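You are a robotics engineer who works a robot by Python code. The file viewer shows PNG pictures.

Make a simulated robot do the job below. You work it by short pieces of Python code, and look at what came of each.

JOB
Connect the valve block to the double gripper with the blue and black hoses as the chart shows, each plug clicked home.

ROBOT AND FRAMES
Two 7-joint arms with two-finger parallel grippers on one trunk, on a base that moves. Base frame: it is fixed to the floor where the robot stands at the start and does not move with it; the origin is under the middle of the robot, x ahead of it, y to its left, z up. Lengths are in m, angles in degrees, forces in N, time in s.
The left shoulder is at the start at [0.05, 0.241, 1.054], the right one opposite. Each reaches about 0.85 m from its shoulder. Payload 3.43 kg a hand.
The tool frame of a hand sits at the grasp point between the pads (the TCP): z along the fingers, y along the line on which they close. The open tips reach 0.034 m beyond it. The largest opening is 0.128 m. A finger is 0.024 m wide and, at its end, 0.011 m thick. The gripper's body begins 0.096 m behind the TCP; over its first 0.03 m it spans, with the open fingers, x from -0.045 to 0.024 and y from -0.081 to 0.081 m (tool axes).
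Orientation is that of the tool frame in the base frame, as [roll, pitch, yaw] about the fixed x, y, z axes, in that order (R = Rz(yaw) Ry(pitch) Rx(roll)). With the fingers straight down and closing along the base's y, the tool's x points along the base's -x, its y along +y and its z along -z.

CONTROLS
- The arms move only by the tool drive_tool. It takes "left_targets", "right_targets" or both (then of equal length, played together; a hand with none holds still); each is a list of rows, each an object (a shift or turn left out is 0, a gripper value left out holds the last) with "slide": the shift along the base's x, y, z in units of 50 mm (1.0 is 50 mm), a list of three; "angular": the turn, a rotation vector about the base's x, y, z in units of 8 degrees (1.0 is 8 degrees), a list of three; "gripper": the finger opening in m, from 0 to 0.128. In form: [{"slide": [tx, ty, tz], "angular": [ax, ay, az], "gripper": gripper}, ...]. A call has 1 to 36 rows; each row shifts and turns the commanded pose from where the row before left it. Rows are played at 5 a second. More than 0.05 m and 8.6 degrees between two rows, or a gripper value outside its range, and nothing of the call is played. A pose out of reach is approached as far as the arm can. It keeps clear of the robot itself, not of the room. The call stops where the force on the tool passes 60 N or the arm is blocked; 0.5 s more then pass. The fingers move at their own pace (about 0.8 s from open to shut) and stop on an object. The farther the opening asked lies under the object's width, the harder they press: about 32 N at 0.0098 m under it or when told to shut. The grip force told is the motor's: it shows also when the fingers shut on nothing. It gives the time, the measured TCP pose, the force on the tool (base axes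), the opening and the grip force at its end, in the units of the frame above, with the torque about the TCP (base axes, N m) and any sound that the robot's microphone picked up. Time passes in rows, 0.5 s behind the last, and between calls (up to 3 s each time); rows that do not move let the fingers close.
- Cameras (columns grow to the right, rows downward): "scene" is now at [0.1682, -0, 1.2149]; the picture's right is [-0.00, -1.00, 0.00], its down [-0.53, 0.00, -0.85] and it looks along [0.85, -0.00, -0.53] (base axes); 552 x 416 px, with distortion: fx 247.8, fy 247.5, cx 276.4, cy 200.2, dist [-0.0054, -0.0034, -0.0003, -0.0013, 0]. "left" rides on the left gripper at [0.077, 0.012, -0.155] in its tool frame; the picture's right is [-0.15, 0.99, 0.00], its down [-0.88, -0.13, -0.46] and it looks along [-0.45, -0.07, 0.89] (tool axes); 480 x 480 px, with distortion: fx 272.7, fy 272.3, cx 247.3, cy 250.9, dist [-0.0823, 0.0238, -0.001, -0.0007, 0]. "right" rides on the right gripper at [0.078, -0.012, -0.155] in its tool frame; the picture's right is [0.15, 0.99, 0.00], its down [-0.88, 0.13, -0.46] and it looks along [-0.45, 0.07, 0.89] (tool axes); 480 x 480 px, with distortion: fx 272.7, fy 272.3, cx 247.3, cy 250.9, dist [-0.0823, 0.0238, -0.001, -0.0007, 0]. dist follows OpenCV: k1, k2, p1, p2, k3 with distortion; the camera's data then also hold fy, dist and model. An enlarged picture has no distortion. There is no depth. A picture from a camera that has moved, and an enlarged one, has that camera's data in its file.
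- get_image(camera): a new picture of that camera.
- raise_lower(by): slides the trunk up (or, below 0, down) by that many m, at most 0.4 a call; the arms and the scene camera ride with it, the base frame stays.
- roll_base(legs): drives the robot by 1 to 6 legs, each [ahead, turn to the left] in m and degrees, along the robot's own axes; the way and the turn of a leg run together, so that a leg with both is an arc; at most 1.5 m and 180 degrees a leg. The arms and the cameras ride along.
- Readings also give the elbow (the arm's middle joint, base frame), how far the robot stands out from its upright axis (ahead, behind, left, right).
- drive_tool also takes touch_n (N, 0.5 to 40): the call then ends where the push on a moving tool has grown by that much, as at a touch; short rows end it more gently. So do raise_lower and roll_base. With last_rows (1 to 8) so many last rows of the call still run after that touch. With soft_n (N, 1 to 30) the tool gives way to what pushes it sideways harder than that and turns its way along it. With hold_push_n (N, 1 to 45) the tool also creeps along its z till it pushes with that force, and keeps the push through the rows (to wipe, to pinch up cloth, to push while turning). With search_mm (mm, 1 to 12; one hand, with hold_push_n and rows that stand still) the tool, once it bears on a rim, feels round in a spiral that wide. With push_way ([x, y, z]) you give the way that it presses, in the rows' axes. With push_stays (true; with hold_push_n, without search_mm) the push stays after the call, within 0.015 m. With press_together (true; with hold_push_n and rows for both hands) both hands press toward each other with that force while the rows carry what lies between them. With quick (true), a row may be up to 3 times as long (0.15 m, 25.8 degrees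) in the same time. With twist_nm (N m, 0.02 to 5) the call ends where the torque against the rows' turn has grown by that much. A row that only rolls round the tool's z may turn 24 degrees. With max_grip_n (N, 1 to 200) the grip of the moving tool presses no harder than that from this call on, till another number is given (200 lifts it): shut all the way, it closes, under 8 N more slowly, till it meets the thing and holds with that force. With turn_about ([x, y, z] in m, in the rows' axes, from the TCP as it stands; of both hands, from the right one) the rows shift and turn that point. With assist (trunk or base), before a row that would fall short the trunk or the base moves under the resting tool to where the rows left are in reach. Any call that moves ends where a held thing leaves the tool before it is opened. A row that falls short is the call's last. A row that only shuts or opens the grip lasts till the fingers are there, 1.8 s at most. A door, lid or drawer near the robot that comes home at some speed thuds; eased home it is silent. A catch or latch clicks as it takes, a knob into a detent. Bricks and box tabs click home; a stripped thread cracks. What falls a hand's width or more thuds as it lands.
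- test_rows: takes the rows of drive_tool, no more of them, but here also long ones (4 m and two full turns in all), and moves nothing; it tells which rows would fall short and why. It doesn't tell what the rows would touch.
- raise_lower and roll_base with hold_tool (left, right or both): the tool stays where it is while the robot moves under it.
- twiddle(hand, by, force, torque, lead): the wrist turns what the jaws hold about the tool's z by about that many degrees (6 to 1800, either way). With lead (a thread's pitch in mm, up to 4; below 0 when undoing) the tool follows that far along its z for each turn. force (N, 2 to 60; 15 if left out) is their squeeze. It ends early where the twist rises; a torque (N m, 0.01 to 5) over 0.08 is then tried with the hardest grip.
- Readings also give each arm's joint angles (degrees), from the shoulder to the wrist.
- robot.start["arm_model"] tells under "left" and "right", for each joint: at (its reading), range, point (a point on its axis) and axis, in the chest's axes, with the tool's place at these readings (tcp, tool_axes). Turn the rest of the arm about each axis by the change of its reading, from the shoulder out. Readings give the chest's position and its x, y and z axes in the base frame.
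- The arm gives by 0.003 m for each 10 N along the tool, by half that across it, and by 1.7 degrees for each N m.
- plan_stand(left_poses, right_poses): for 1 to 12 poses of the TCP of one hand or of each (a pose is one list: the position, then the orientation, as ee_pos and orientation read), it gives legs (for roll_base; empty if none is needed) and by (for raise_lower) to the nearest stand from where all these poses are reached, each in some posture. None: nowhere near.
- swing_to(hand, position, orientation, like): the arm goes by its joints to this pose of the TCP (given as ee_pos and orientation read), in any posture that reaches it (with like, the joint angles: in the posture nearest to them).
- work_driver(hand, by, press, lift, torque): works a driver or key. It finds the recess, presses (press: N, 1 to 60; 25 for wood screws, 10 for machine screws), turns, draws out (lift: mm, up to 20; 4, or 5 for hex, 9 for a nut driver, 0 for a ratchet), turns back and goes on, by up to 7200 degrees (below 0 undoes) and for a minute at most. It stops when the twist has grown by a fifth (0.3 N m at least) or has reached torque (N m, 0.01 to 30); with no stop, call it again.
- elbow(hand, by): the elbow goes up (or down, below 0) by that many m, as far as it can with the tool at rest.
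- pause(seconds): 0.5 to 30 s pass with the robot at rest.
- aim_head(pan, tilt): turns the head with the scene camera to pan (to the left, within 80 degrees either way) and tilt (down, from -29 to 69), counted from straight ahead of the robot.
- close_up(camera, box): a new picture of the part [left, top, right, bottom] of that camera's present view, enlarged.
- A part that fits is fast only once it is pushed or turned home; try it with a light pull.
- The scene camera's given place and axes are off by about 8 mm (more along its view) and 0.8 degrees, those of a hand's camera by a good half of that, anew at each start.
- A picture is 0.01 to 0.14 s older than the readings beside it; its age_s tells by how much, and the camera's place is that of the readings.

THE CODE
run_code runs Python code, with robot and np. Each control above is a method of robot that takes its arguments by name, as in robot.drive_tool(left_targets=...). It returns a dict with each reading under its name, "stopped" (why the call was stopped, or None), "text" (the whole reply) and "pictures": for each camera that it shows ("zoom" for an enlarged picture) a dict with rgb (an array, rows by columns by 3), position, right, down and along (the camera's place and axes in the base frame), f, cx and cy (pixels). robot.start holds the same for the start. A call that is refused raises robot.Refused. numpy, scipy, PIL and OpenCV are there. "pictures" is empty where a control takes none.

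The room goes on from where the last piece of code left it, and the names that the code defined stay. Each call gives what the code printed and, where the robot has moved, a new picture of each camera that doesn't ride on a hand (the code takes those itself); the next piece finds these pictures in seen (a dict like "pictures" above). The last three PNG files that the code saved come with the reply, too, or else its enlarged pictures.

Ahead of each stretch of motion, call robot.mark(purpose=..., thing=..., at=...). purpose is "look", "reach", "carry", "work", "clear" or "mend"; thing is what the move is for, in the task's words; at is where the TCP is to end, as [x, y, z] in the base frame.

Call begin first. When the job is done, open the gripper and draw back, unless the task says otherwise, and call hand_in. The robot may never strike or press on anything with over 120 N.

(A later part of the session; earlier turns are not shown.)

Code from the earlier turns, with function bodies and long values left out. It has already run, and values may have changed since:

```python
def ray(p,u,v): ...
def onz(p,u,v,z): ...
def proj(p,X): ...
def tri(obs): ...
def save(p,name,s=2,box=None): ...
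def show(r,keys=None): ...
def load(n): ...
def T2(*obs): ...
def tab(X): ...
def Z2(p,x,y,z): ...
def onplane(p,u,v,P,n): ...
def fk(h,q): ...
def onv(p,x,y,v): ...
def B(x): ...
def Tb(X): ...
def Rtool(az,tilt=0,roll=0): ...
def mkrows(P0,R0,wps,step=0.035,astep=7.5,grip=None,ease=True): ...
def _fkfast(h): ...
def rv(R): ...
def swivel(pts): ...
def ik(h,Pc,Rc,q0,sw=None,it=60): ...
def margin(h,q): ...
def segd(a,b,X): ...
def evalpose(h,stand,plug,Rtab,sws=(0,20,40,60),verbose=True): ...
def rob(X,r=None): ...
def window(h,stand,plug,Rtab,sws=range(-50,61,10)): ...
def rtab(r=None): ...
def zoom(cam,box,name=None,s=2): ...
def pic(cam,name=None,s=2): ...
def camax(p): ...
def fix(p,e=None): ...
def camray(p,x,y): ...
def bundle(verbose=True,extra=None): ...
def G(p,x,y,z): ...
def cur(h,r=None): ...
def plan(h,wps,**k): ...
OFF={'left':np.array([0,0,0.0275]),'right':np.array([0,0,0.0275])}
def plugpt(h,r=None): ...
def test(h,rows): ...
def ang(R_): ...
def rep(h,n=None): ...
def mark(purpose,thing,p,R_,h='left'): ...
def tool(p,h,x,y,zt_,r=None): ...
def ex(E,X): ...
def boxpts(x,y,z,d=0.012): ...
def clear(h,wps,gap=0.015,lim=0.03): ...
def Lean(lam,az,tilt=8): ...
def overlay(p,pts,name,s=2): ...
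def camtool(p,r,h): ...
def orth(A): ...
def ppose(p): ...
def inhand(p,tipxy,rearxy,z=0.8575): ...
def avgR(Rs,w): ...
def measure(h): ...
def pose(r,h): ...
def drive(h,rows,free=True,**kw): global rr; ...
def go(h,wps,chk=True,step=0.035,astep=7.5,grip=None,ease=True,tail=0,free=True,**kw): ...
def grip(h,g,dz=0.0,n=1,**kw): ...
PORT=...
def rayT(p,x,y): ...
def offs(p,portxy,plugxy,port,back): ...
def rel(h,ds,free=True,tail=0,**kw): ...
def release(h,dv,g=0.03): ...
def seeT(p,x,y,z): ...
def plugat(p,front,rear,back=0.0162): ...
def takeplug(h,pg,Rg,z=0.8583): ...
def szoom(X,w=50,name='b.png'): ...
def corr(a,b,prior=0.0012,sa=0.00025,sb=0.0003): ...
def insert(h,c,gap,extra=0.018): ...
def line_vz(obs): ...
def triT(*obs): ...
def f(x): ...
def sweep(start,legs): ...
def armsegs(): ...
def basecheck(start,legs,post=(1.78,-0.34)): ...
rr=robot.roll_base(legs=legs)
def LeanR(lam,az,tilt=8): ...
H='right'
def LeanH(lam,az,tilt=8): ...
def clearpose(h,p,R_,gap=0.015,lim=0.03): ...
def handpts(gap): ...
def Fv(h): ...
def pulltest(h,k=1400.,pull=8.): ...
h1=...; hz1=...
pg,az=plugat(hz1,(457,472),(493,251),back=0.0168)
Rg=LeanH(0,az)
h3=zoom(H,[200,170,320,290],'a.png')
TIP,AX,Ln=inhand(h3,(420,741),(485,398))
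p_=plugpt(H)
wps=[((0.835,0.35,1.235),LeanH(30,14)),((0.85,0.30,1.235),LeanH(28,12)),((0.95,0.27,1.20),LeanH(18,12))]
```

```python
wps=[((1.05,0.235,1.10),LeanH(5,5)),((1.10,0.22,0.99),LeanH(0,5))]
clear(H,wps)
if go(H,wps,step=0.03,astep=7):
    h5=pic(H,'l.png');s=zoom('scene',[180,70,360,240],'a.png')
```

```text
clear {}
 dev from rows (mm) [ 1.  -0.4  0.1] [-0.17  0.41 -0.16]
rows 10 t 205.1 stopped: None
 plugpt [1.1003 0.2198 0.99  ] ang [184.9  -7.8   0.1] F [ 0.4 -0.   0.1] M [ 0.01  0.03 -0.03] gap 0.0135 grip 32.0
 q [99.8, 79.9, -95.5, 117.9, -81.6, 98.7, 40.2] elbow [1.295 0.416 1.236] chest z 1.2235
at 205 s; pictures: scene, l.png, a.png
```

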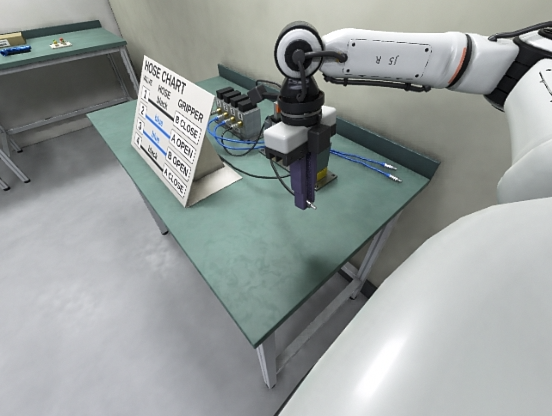

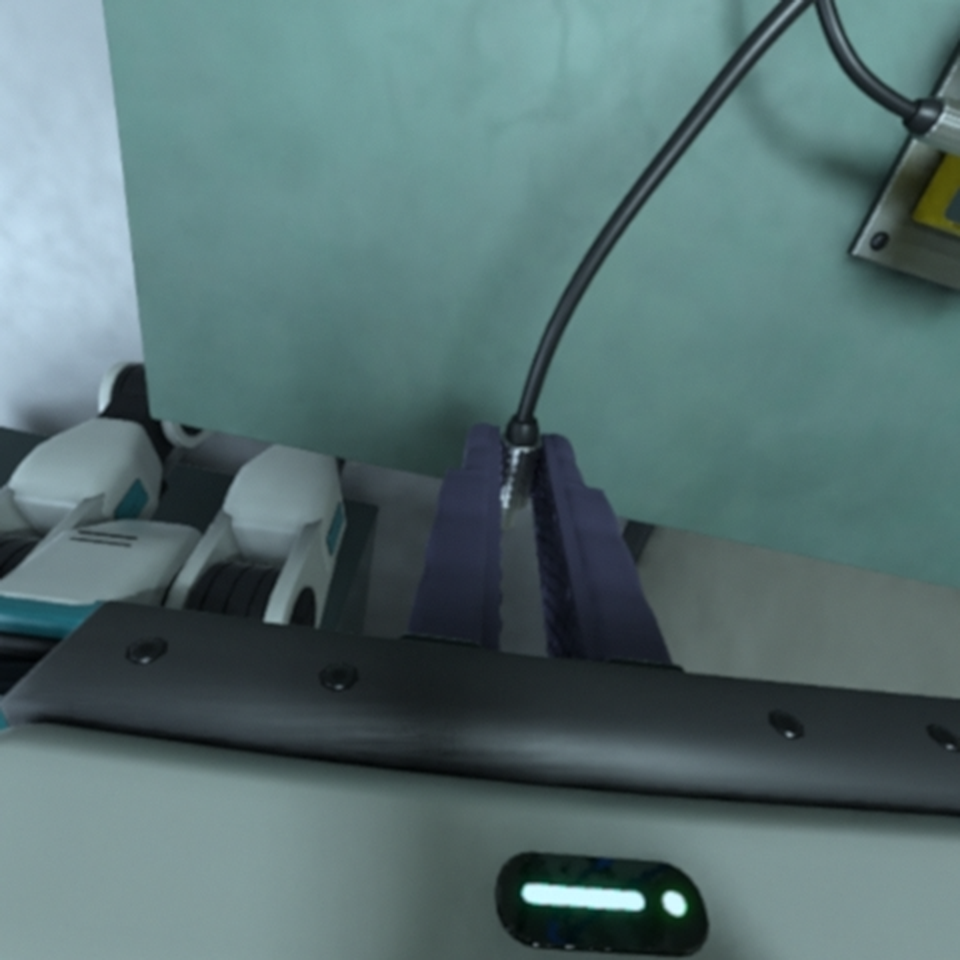

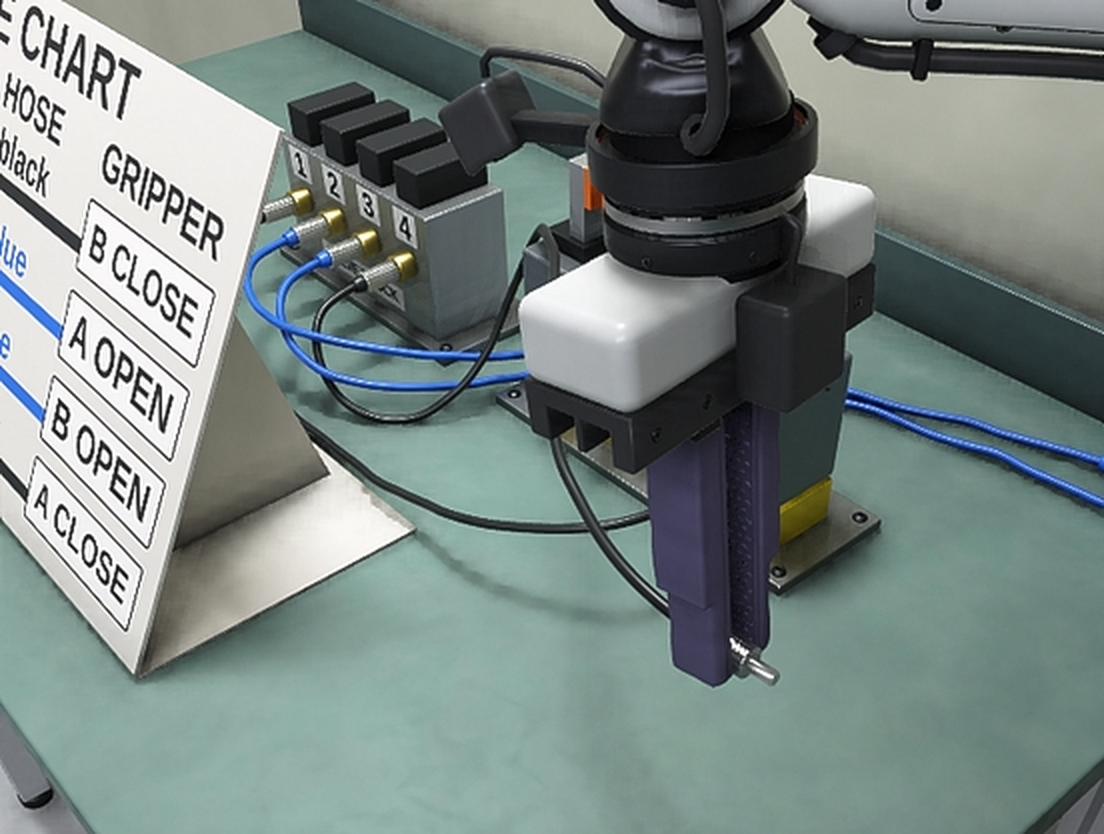

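```python
wps=[((1.09,0.12,0.97),LeanH(0,-5))]
clear(H,wps)
if go(H,wps,step=0.02,astep=7,touch_n=3):
    h5=pic(H,'l.png');s=zoom('scene',[180,70,360,240],'a.png')
```

```text
clear {}
 dev from rows (mm) [0.1 1.4 1.2] [-0.03  0.22  0.1 ]
rows 7 t 209.6 stopped: None
 plugpt [1.09   0.1206 0.9705] ang [175.   -7.9   0. ] F [0.1 0.3 0.3] M [ 0.02 -0.01  0.03] gap 0.0134 grip 32.0
 q [98.4, 64.7, -98.6, 118.5, -80.1, 90.8, 65.0] elbow [1.22  0.375 1.246] chest z 1.2266
at 210 s; pictures: scene, l.png, a.png
```

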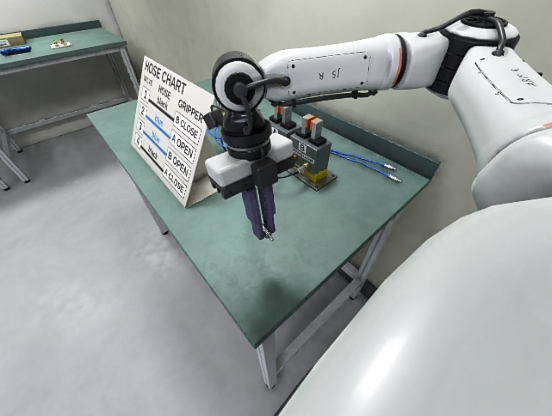

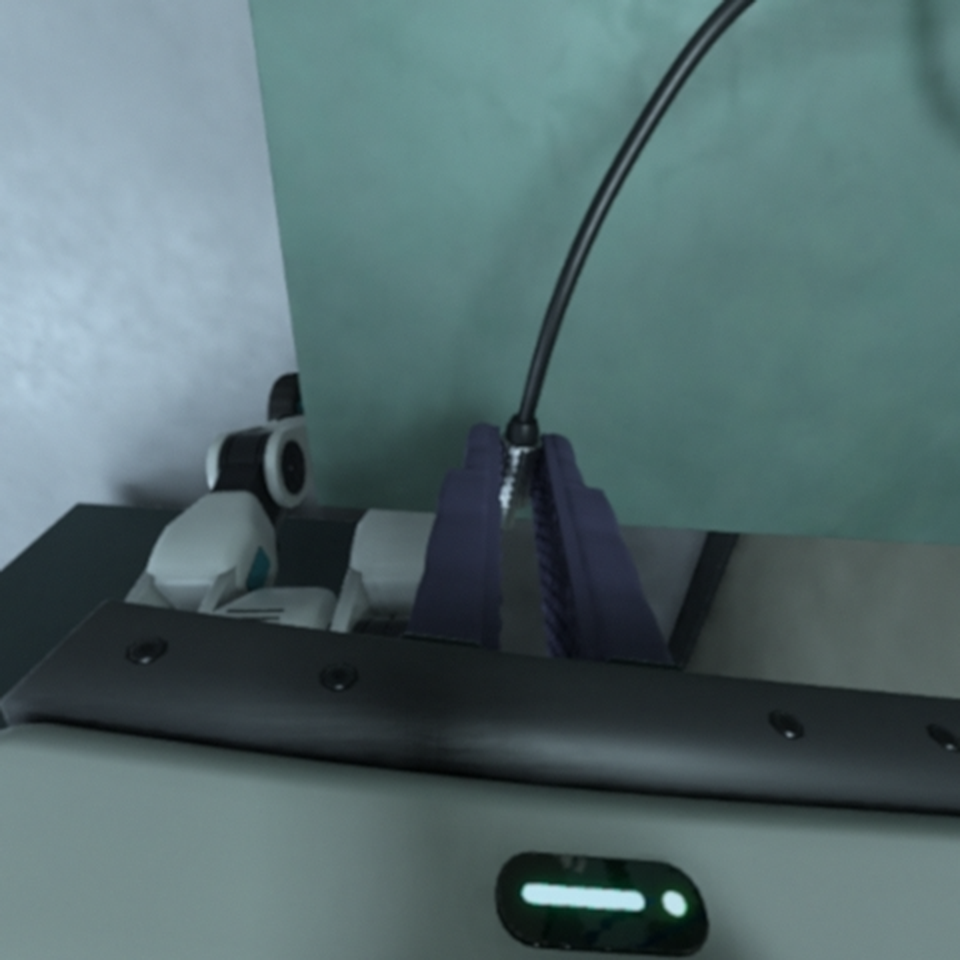

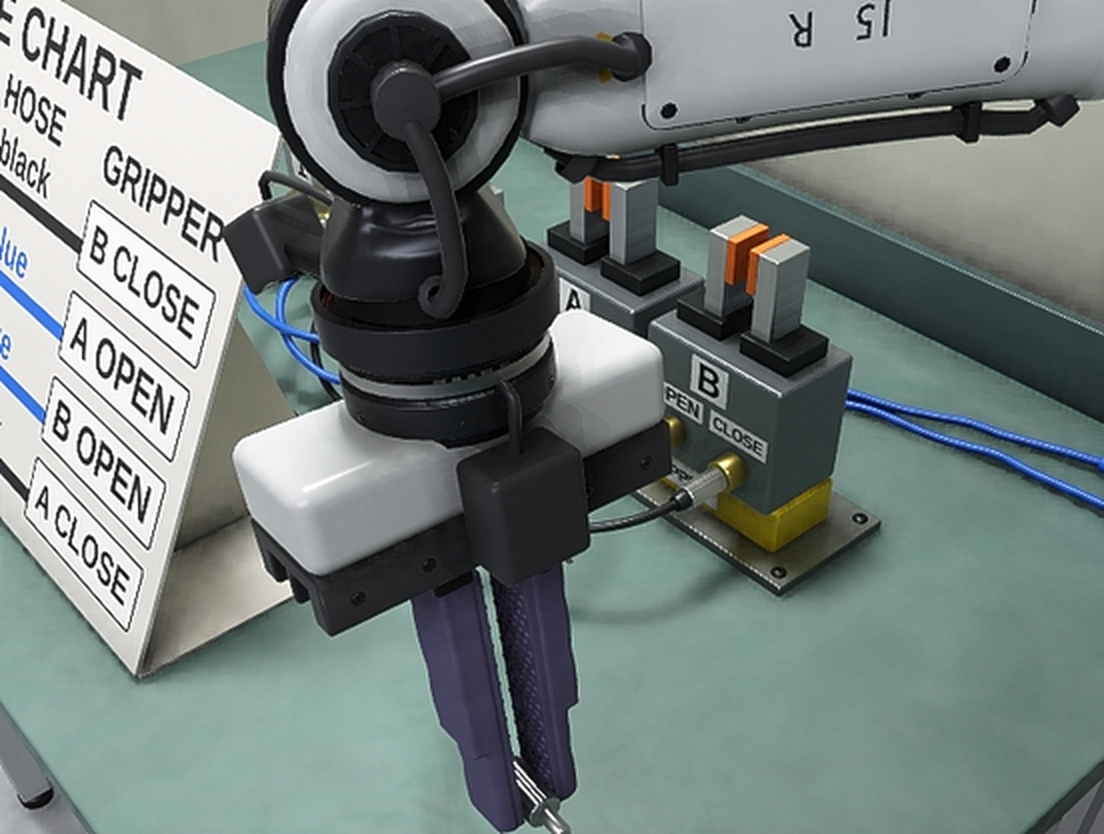

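```python
wps=[((1.05,0.21,0.965),LeanH(3,55)),((0.94,0.29,0.96),LeanH(12,85)),((0.85,0.325,0.945),LeanH(17,90))]
clear(H,wps)
if go(H,wps,step=0.03,astep=7):
    h5=pic(H,'l.png');s=zoom('scene',[180,70,360,240],'a.png');h6=zoom(H,[200,170,320,290],'b.png')
```

```text
clear {}
 dev from rows (mm) [-1.8 -1.3 -1.4] [ 0.15 -0.19 -0.05]
rows 18 t 213.7 stopped: None
 plugpt [0.8485 0.324  0.9438] ang [270.   -8.1 -16.8] F [ 0.3  0.2 -0.2] M [0.01 0.01 0.02] gap 0.0135 grip 32.2
 q [95.8, 62.5, -103.9, 76.4, -99.6, 69.6, -65.5] elbow [1.208 0.367 1.233] chest z 1.2218
at 214 s; pictures: scene, l.png, a.png, b.png
```

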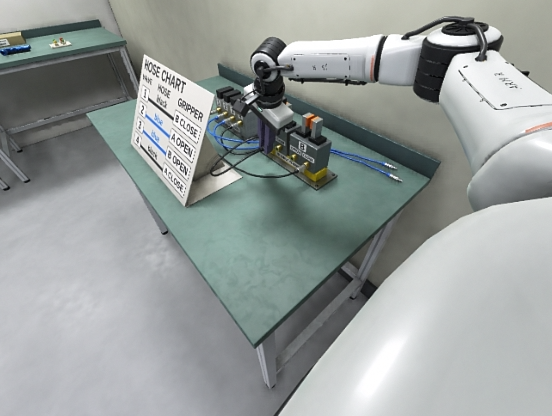

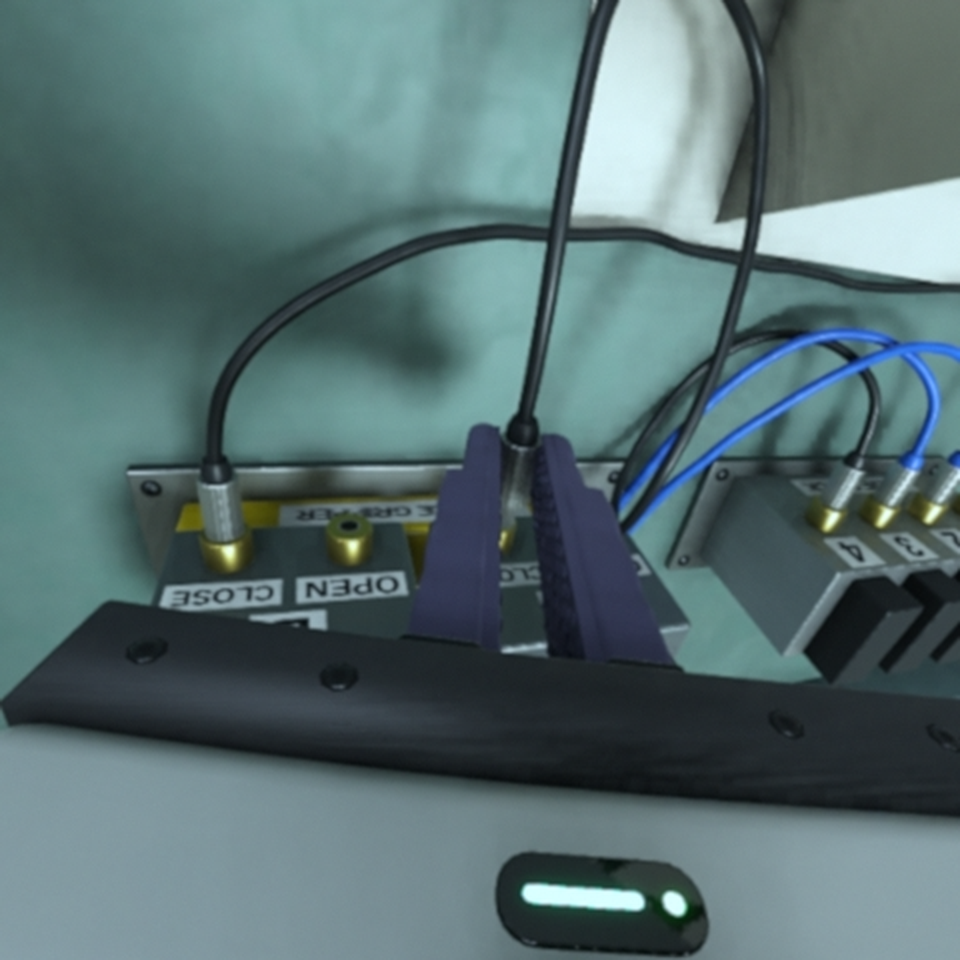

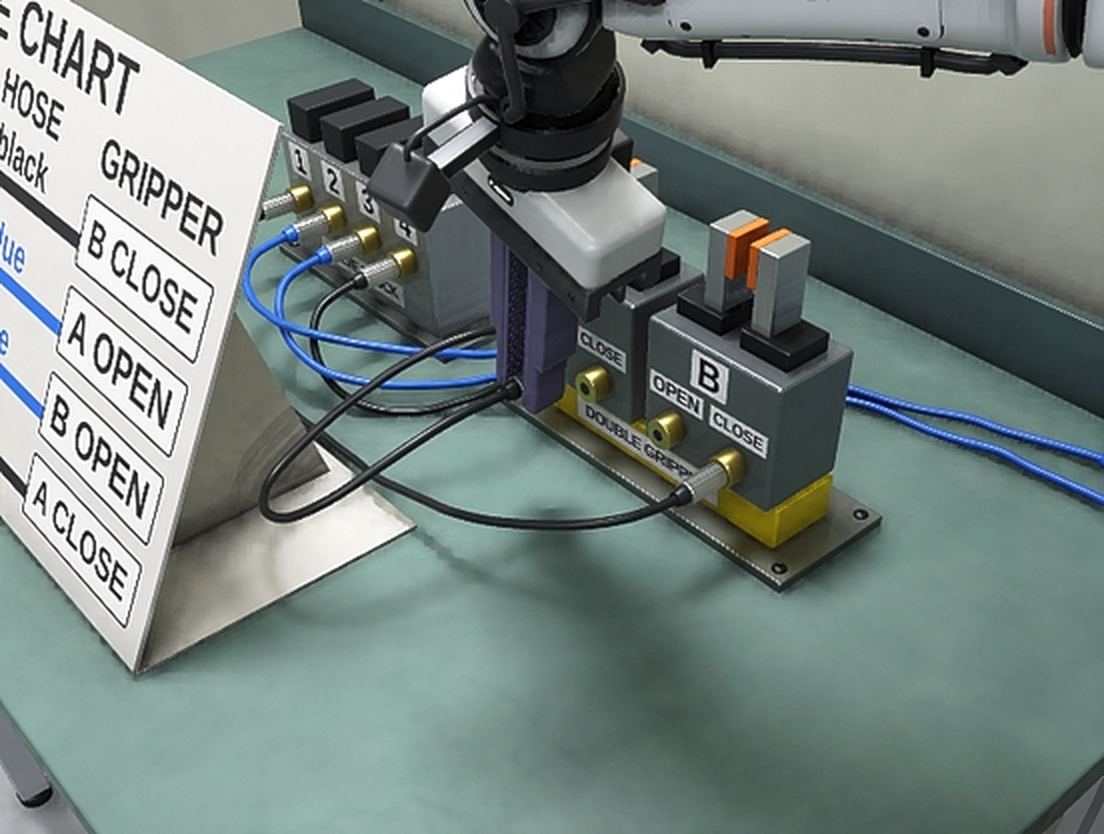

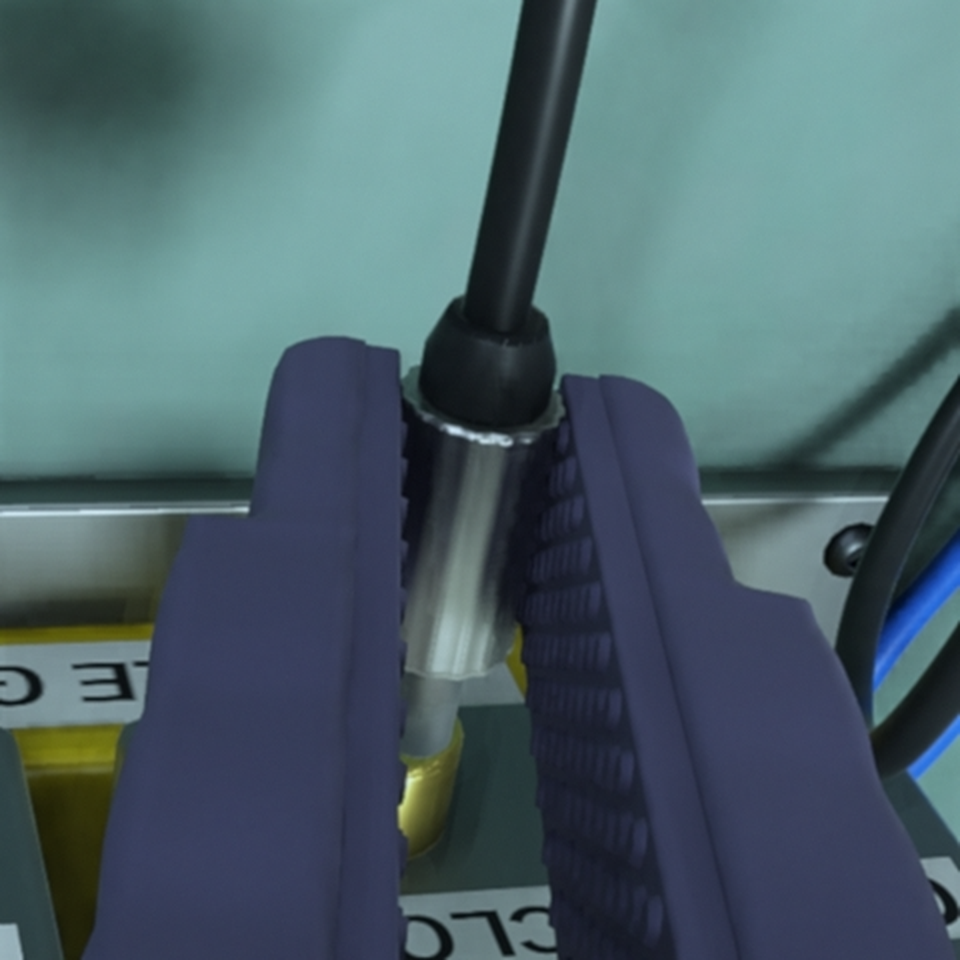

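```python
print(PORT, OFF, plugpt(H))
p=pic('scene','s.png',2)
p2=pic(H,'r.png',2)
```

```text
{'p1': array([0.493 , 0.3743, 0.9114]), 'p2': array([0.539 , 0.3743, 0.9114]), 'p3': array([0.585 , 0.3743, 0.9114]), 'p4': array([0.631 , 0.3743, 0.9114]), 'AO': array([0.7908, 0.3743, 0.9108]), 'AC': array([0.8408, 0.3743, 0.9108]), 'BO': array([0.9067, 0.3743, 0.9108]), 'BC': array([0.957 , 0.3743, 0.9108])} {'left': array([0.    , 0.    , 0.0275]), 'right': array([0.    , 0.    , 0.0275])} [0.8485 0.324  0.9438]
at 214 s; pictures: s.png, r.png
```

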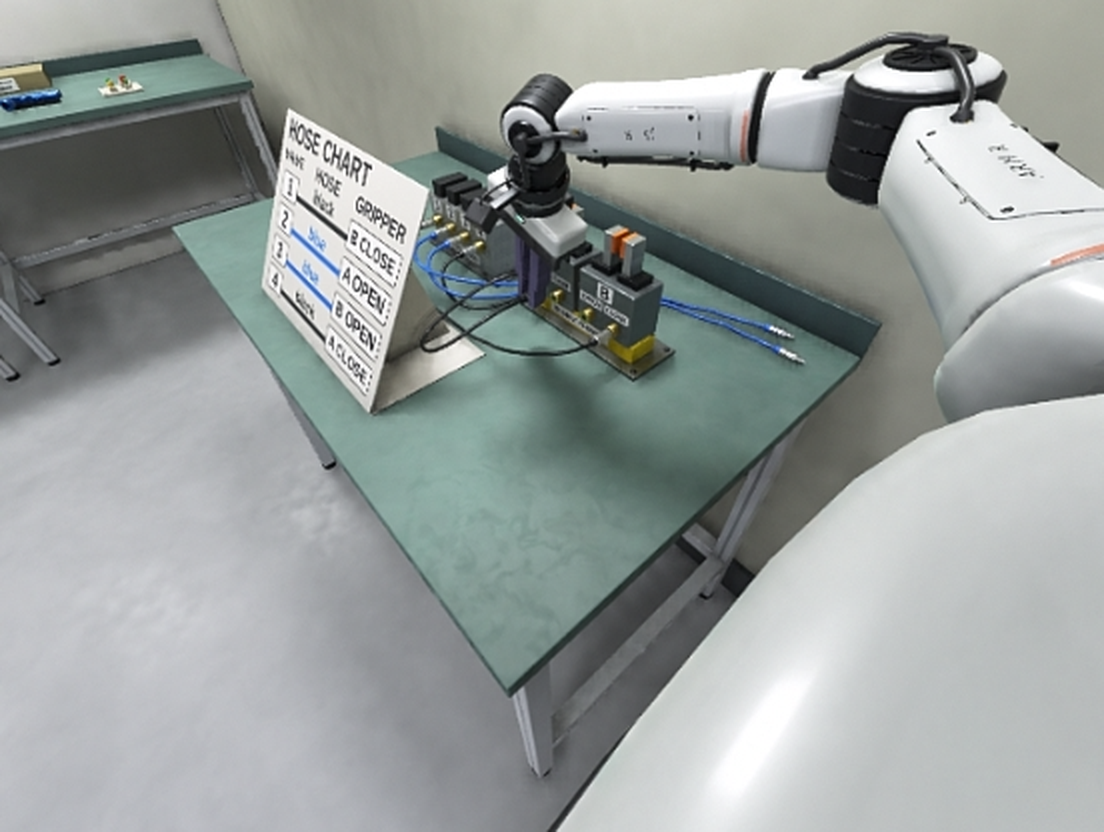

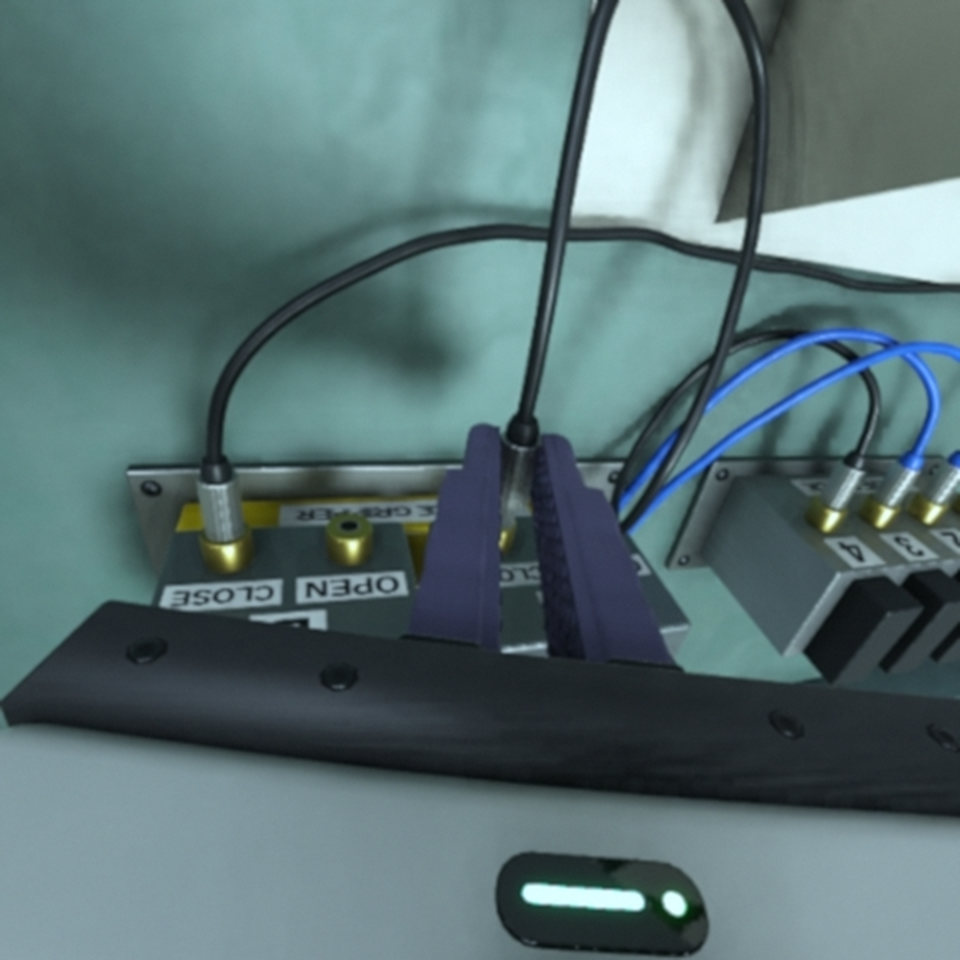

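```python
OFF[H]=np.array([-0.0275,0,0.033]);Ri=LeanH(17,90,8.1)
print(plugpt(H))
wps=[(PORT['AC']+[0,-0.012,0.012],Ri),(PORT['AC']+[0,-0.006,0],Ri)]
clear(H,wps,gap=0.0135)
mark('carry','black hose plug (valve 4) to A CLOSE',wps[-1][0],Ri,H)
go(H,wps,step=0.012,tail=1)
print(plugpt(H),ang(cur(H)[1]) if False else '')
h7=zoom(H,[210,215,300,305],'a.png'); sz7=szoom(PORT['AC']-[0,0.015,0],36)
p2=pic(H,'r.png',2)
```

```text
[0.8481 0.352  0.9423]
clear {('finger', 'boss4'): (0.029, 1.0), ('finger', 'boss5'): (0.021, 1.0), ('body', 'jaws'): (0.027, 1.0)}
 dev from rows (mm) [1.9 0.2 0.7] [ 0.15  0.39 -0.07]
rows 6 t 215.1 stopped: None
 plugpt [0.8416 0.3684 0.9112] ang [270.   -8.2 -17.2] F [-1.2  0.6 -0.3] M [0.02 0.   0.03] gap 0.0135 grip 32.6
 q [91.7, 62.2, -104.2, 72.4, -99.5, 64.4, -67.8] elbow [1.207 0.368 1.221] chest z 1.2218
[0.8416 0.3684 0.9112]
at 215 s; pictures: scene, a.png, b.png, r.png
```

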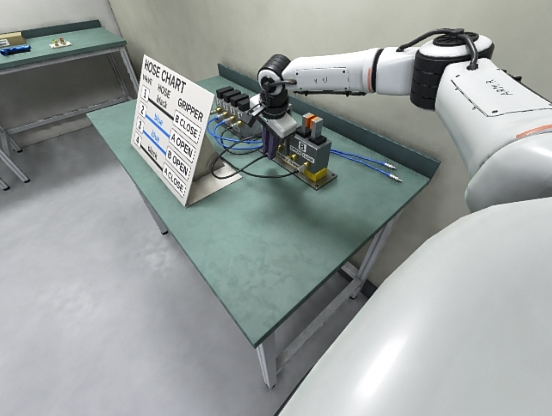

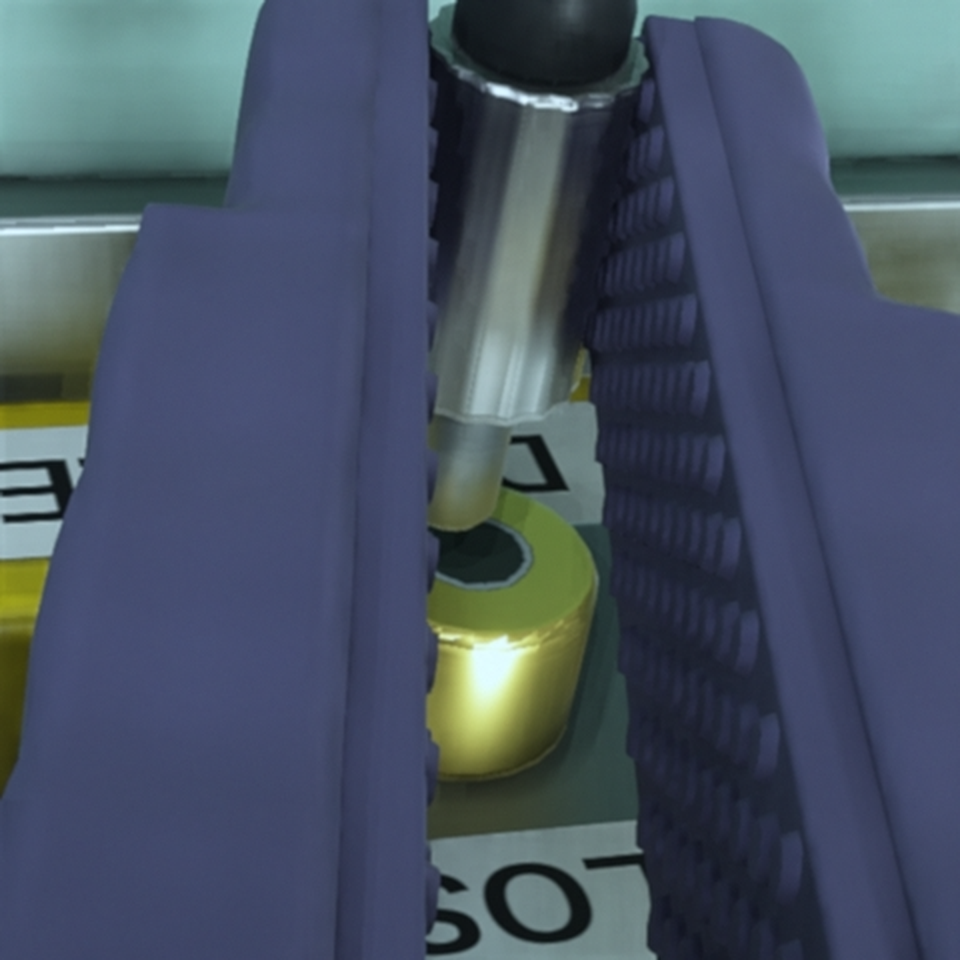

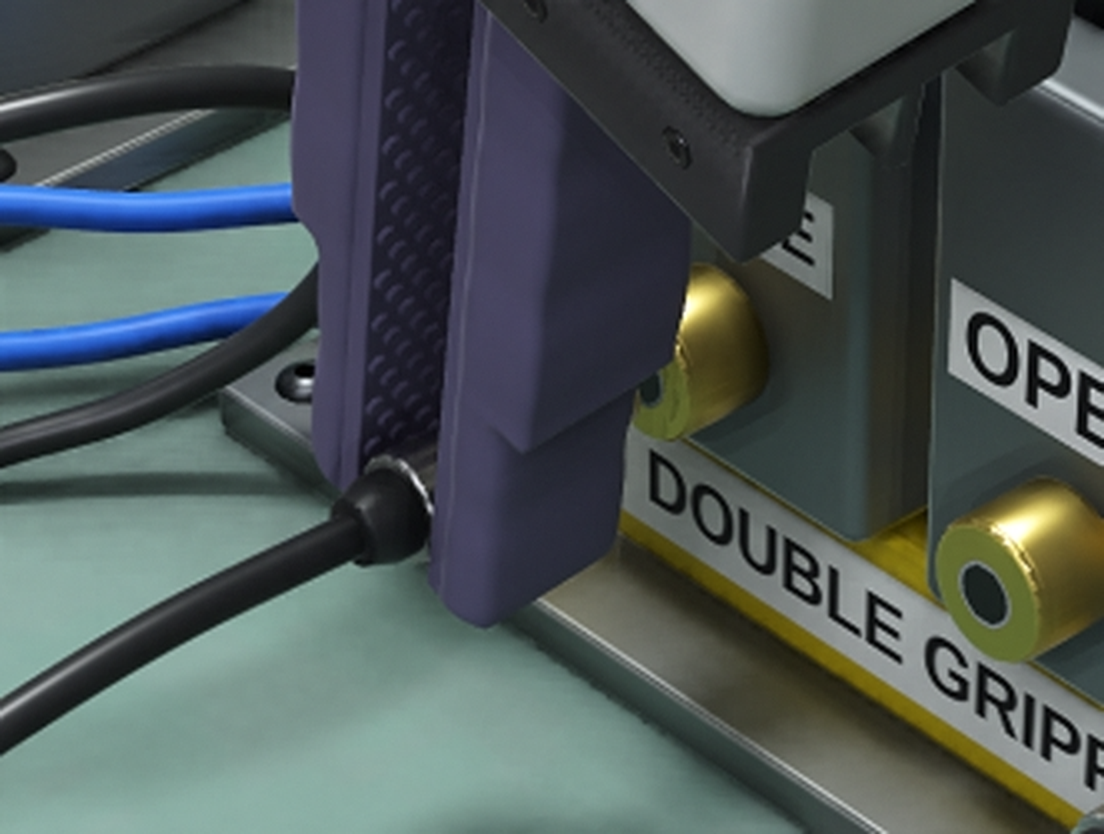

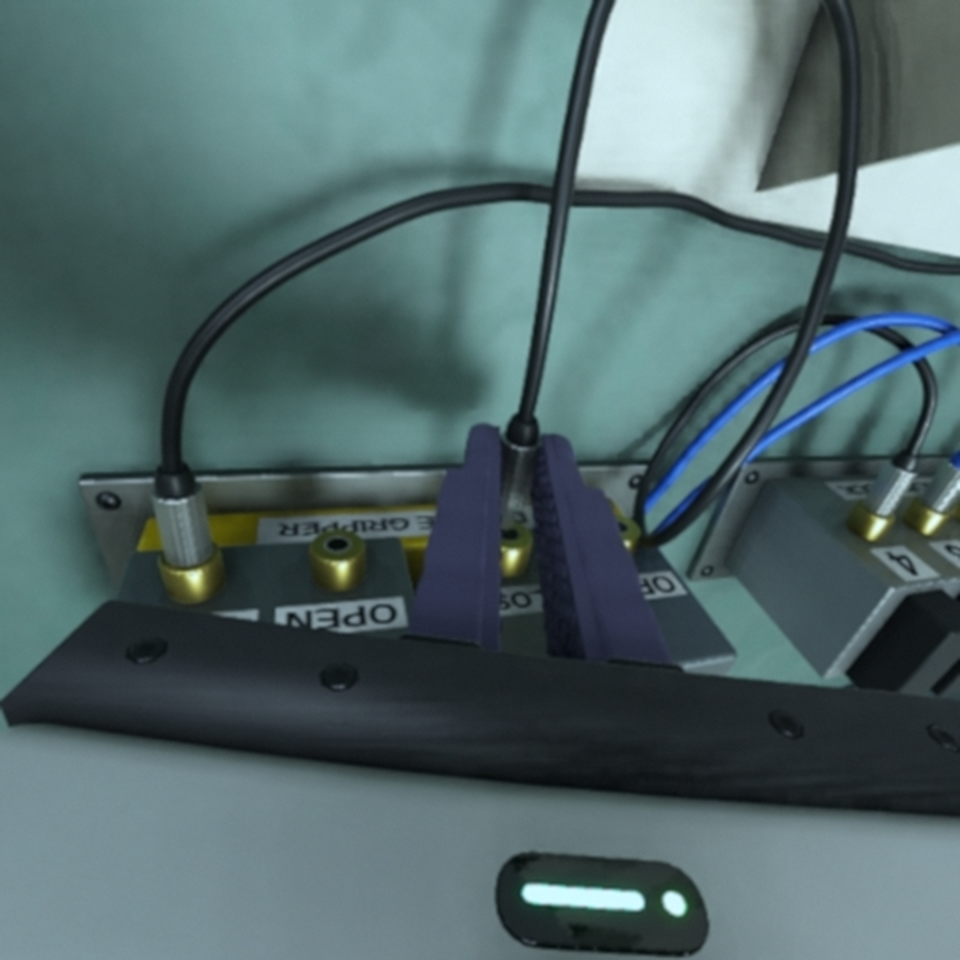

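```python
a=offs(h7,(477,552),(457,512),PORT['AC'],0.006)
b=offs(sz7,(645,383),(349,530),PORT['AC'],0.054)
c=corr(a,b,sb=0.0005);print(c,a[2])
print(seeT(sz7,645,383,0.9108), seeT(sz7,985,593,0.9108))
```

```text
(array([ 0.9141, -0.4054]), 0.0020687331731550134, np.float64(-0.0033554478979473945)) (array([ 0.6664, -0.7456]), -0.00044947978007619816, np.float64(-0.050579784534412475)) offset du,dz [0.0026 0.0015]
[-0.0026 -0.0015] -0.0033554478979473945
Traceback (most recent call last):
  File "code89", line 4, in <module>
    print(seeT(sz7,645,383,0.9108), seeT(sz7,985,593,0.9108))
          ~~~~^^^^^^^^^^^^^^^^^^^^
  File "code44", line 4, in seeT
    h=CAM[id(p)];P,Rm=ppose(p);o,d=ray(fix(p),x/2-.25,y/2-.25);o=Rm.T@(o-P);d=Rm.T@d
                      ~~~~~^^^
  File "code36", line 9, in ppose
    h=CAM[id(p)];t,A=CT[h];Rm=orth(camax(p))@A.T;return np.array(p['position'])-Rm@t,Rm
                     ~~^^^
KeyError: 'scene'
at 215 s; pictures: none, as the robot has not moved
```

```python
b=offs(sz7,(638,377),(349,530),PORT['AC'],0.054)
c=corr(a,b,sb=0.0005);print(c,a[2])
s=pic('scene');
for k in ['AC','BO']:
    print(k,proj(fix(sz7),B(PORT[k]))[0]*2)
print(proj(fix(sz7),B(plugpt(H)-np.array([0,0.048,0])))[0]*2)
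z=zoom(H,[200,170,320,290],'c.png')
```

```text
(array([ 0.9141, -0.4054]), 0.0020687331731550134, np.float64(-0.0033554478979473945)) (array([ 0.6652, -0.7467]), 0.0006618551335745117, np.float64(-0.05000308630417771)) offset du,dz [0.0022 0.0004]
[-0.0022 -0.0004] -0.0033554478979473945
AC [643.066  371.0452]
BO [987.3115 590.2973]
[332.5035 531.0766]
at 215 s; pictures: c.png
```

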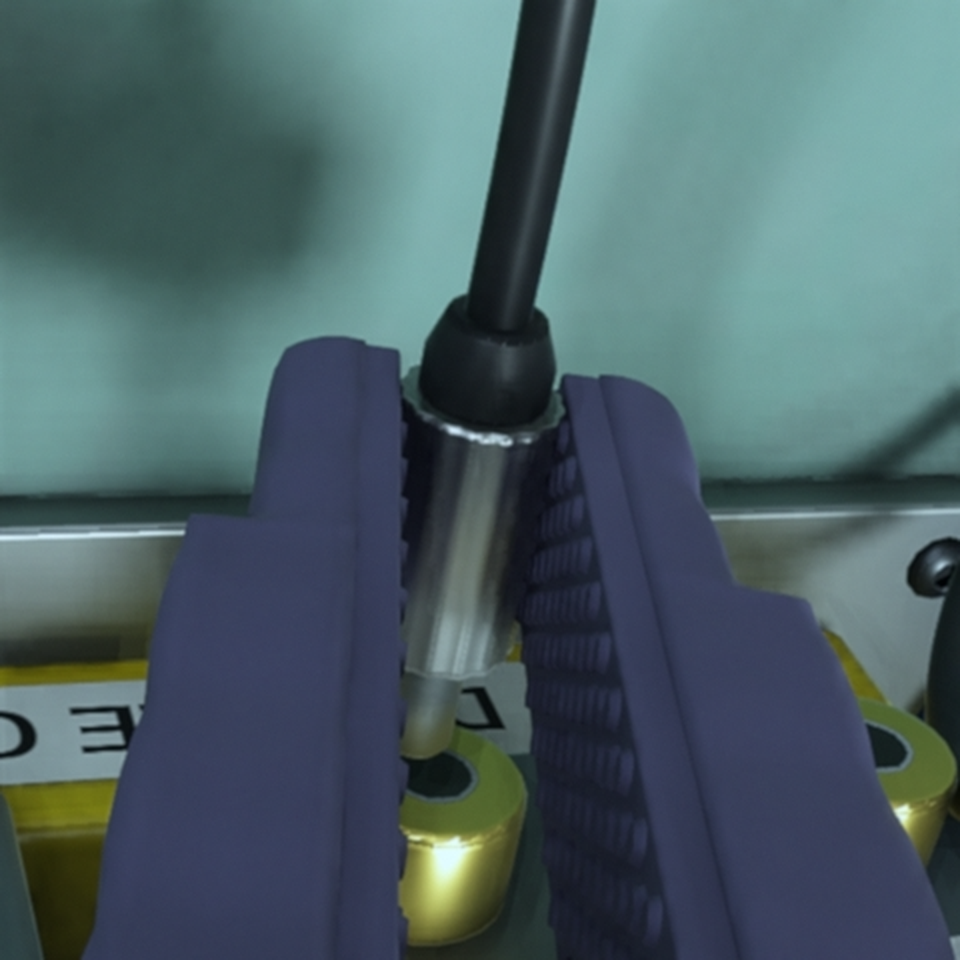

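```python
mark('work','press black plug home in A CLOSE',plugpt(H)+np.array([-0.0021,0.017,-0.0004]),Ri,H)
insert(H,(-0.0021,-0.0004),0.0045,extra=0.012)
print(rr.get('heard'));print(rr['text'][:600])
z=zoom(H,[200,170,320,290],'c.png');sz=szoom(PORT['AC']-[0,0.015,0],36)
```

```text
rows 11 t 217.7 stopped: None
 plugpt [0.8391 0.3858 0.912 ] ang [270.1  -6.9 -17.1] F [  4.2 -15.6  -1.7] M [-0.32 -0.13  0.  ] gap 0.0135 grip 31.9
 q [90.7, 62.4, -102.9, 67.8, -96.3, 63.8, -73.9] elbow [1.209 0.365 1.218] chest z 1.2222
 > heard snap
snap
time: 217.7
left_ee_pos: [1.2979, -1.0192, 1.2175]
left_orientation: [-179.8, 0.1, -24.6]
left_contact_force: [0.9, 0.0, -1.2]
left_moment: [-0.01, 0.02, 0.0]
left_finger_gap: 0.0296
left_grip_force: 0.1
left_joint angles: [129.2, 38.0, -98.5, 97.0, 122.6, -101.8, 60.5]
left_elbow: [1.3429, -1.3092, 1.3793]
right_ee_pos: [1.4489, -0.3069, 0.9405]
right_orientation: [162.8, 6.6, -123.4]
right_contact_force: [-4.6, -15.5, -1.7]
right_moment: [-0.34, 0.06, 0.0]
right_finger_gap: 0.0135
right_grip_force: 31.9
right_joint angles: [90.7, 62.4, -102.9, 67.8, -96.3, 63.8, -73.9]
right_elbow: [1.7625,
at 218 s; pictures: scene, c.png, b.png
```

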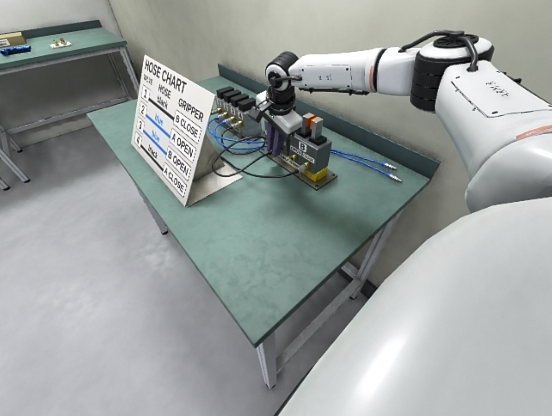

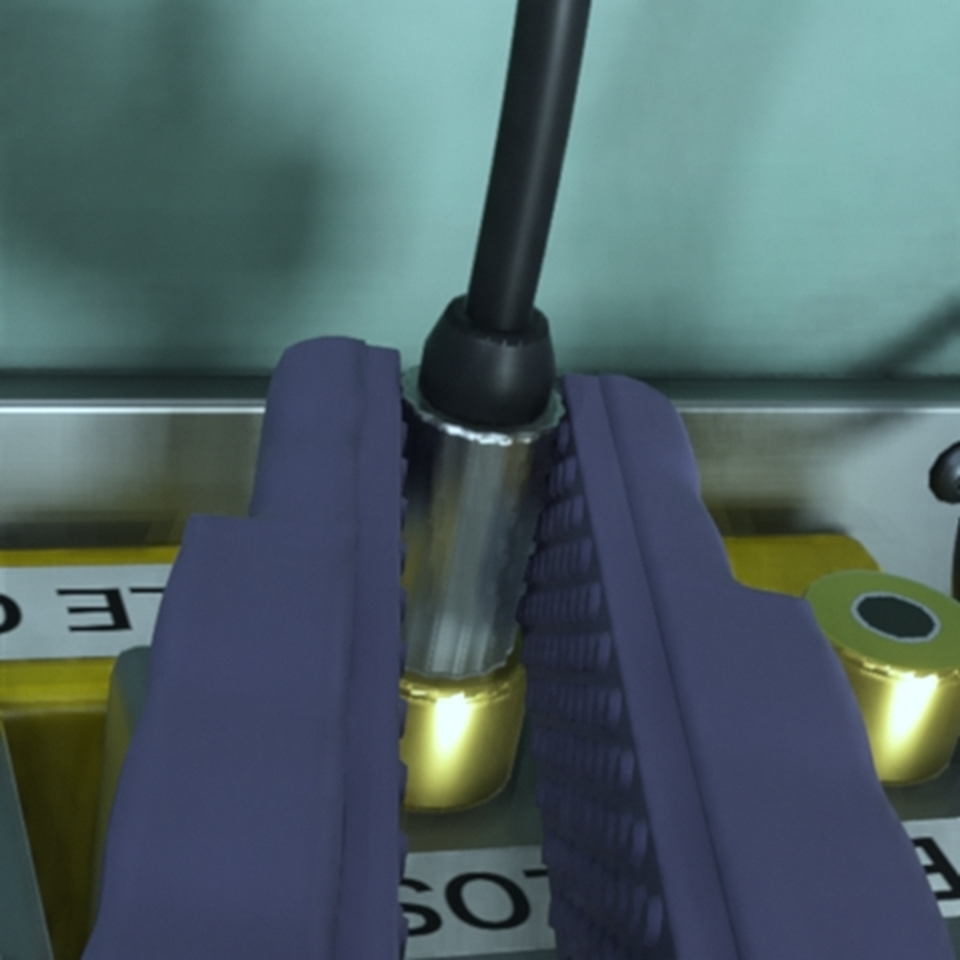

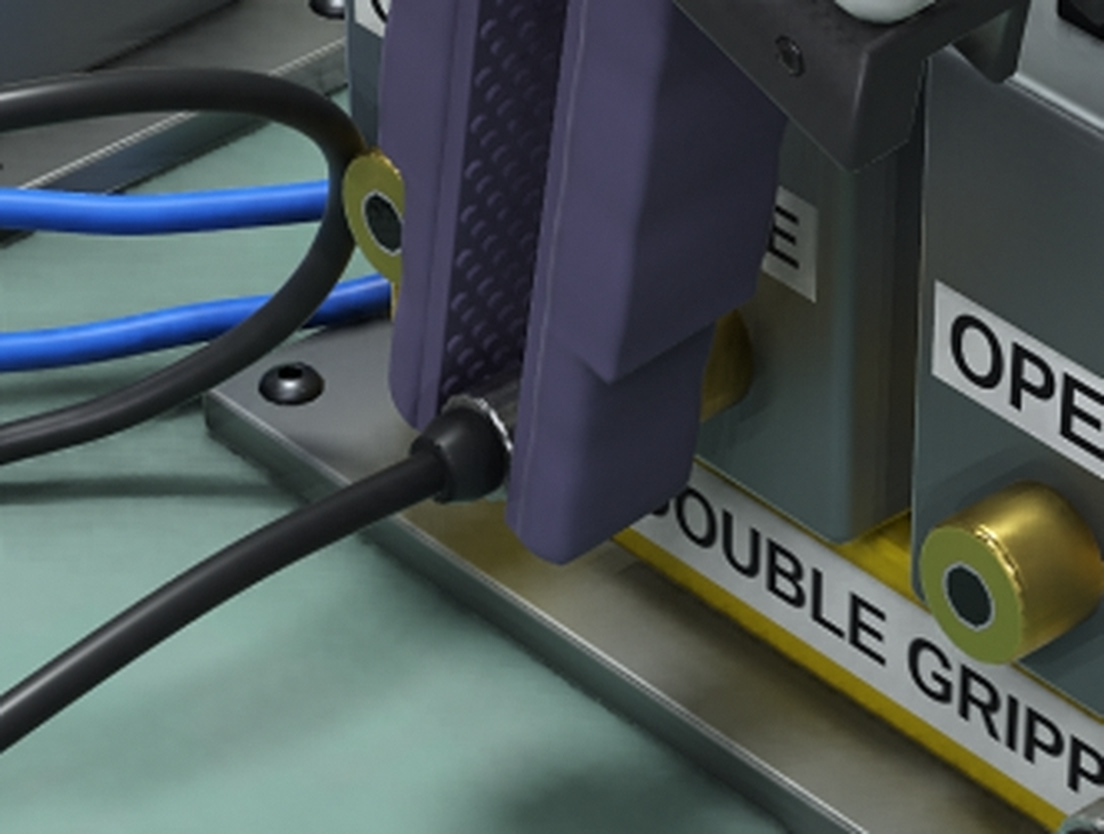

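```python
mark('work','light pull on the A CLOSE plug',plugpt(H),Ri,H)
F=pulltest(H)
print(rr.get('heard'))
z=zoom(H,[200,170,320,290],'c.png')
sz=szoom((1.11,0.61,0.8575),70)
```

```text
rows 7 t 219.1 stopped: None
 plugpt [0.8393 0.3858 0.911 ] ang [269.9  -8.7 -17.5] F [0.7 5.8 0.4] M [ 0.15 -0.01 -0.08] gap 0.0135 grip 32.0
 q [90.9, 62.2, -103.4, 69.5, -99.2, 64.1, -70.5] elbow [1.211 0.368 1.214] chest z 1.222
 > left_mean force [-0.13, 0.28, -0.36]
 > right_mean force [3.59, 5.48, 0.25]
pull force [0.2 6.5 0.2]
None
at 219 s; pictures: scene, c.png, b.png
```

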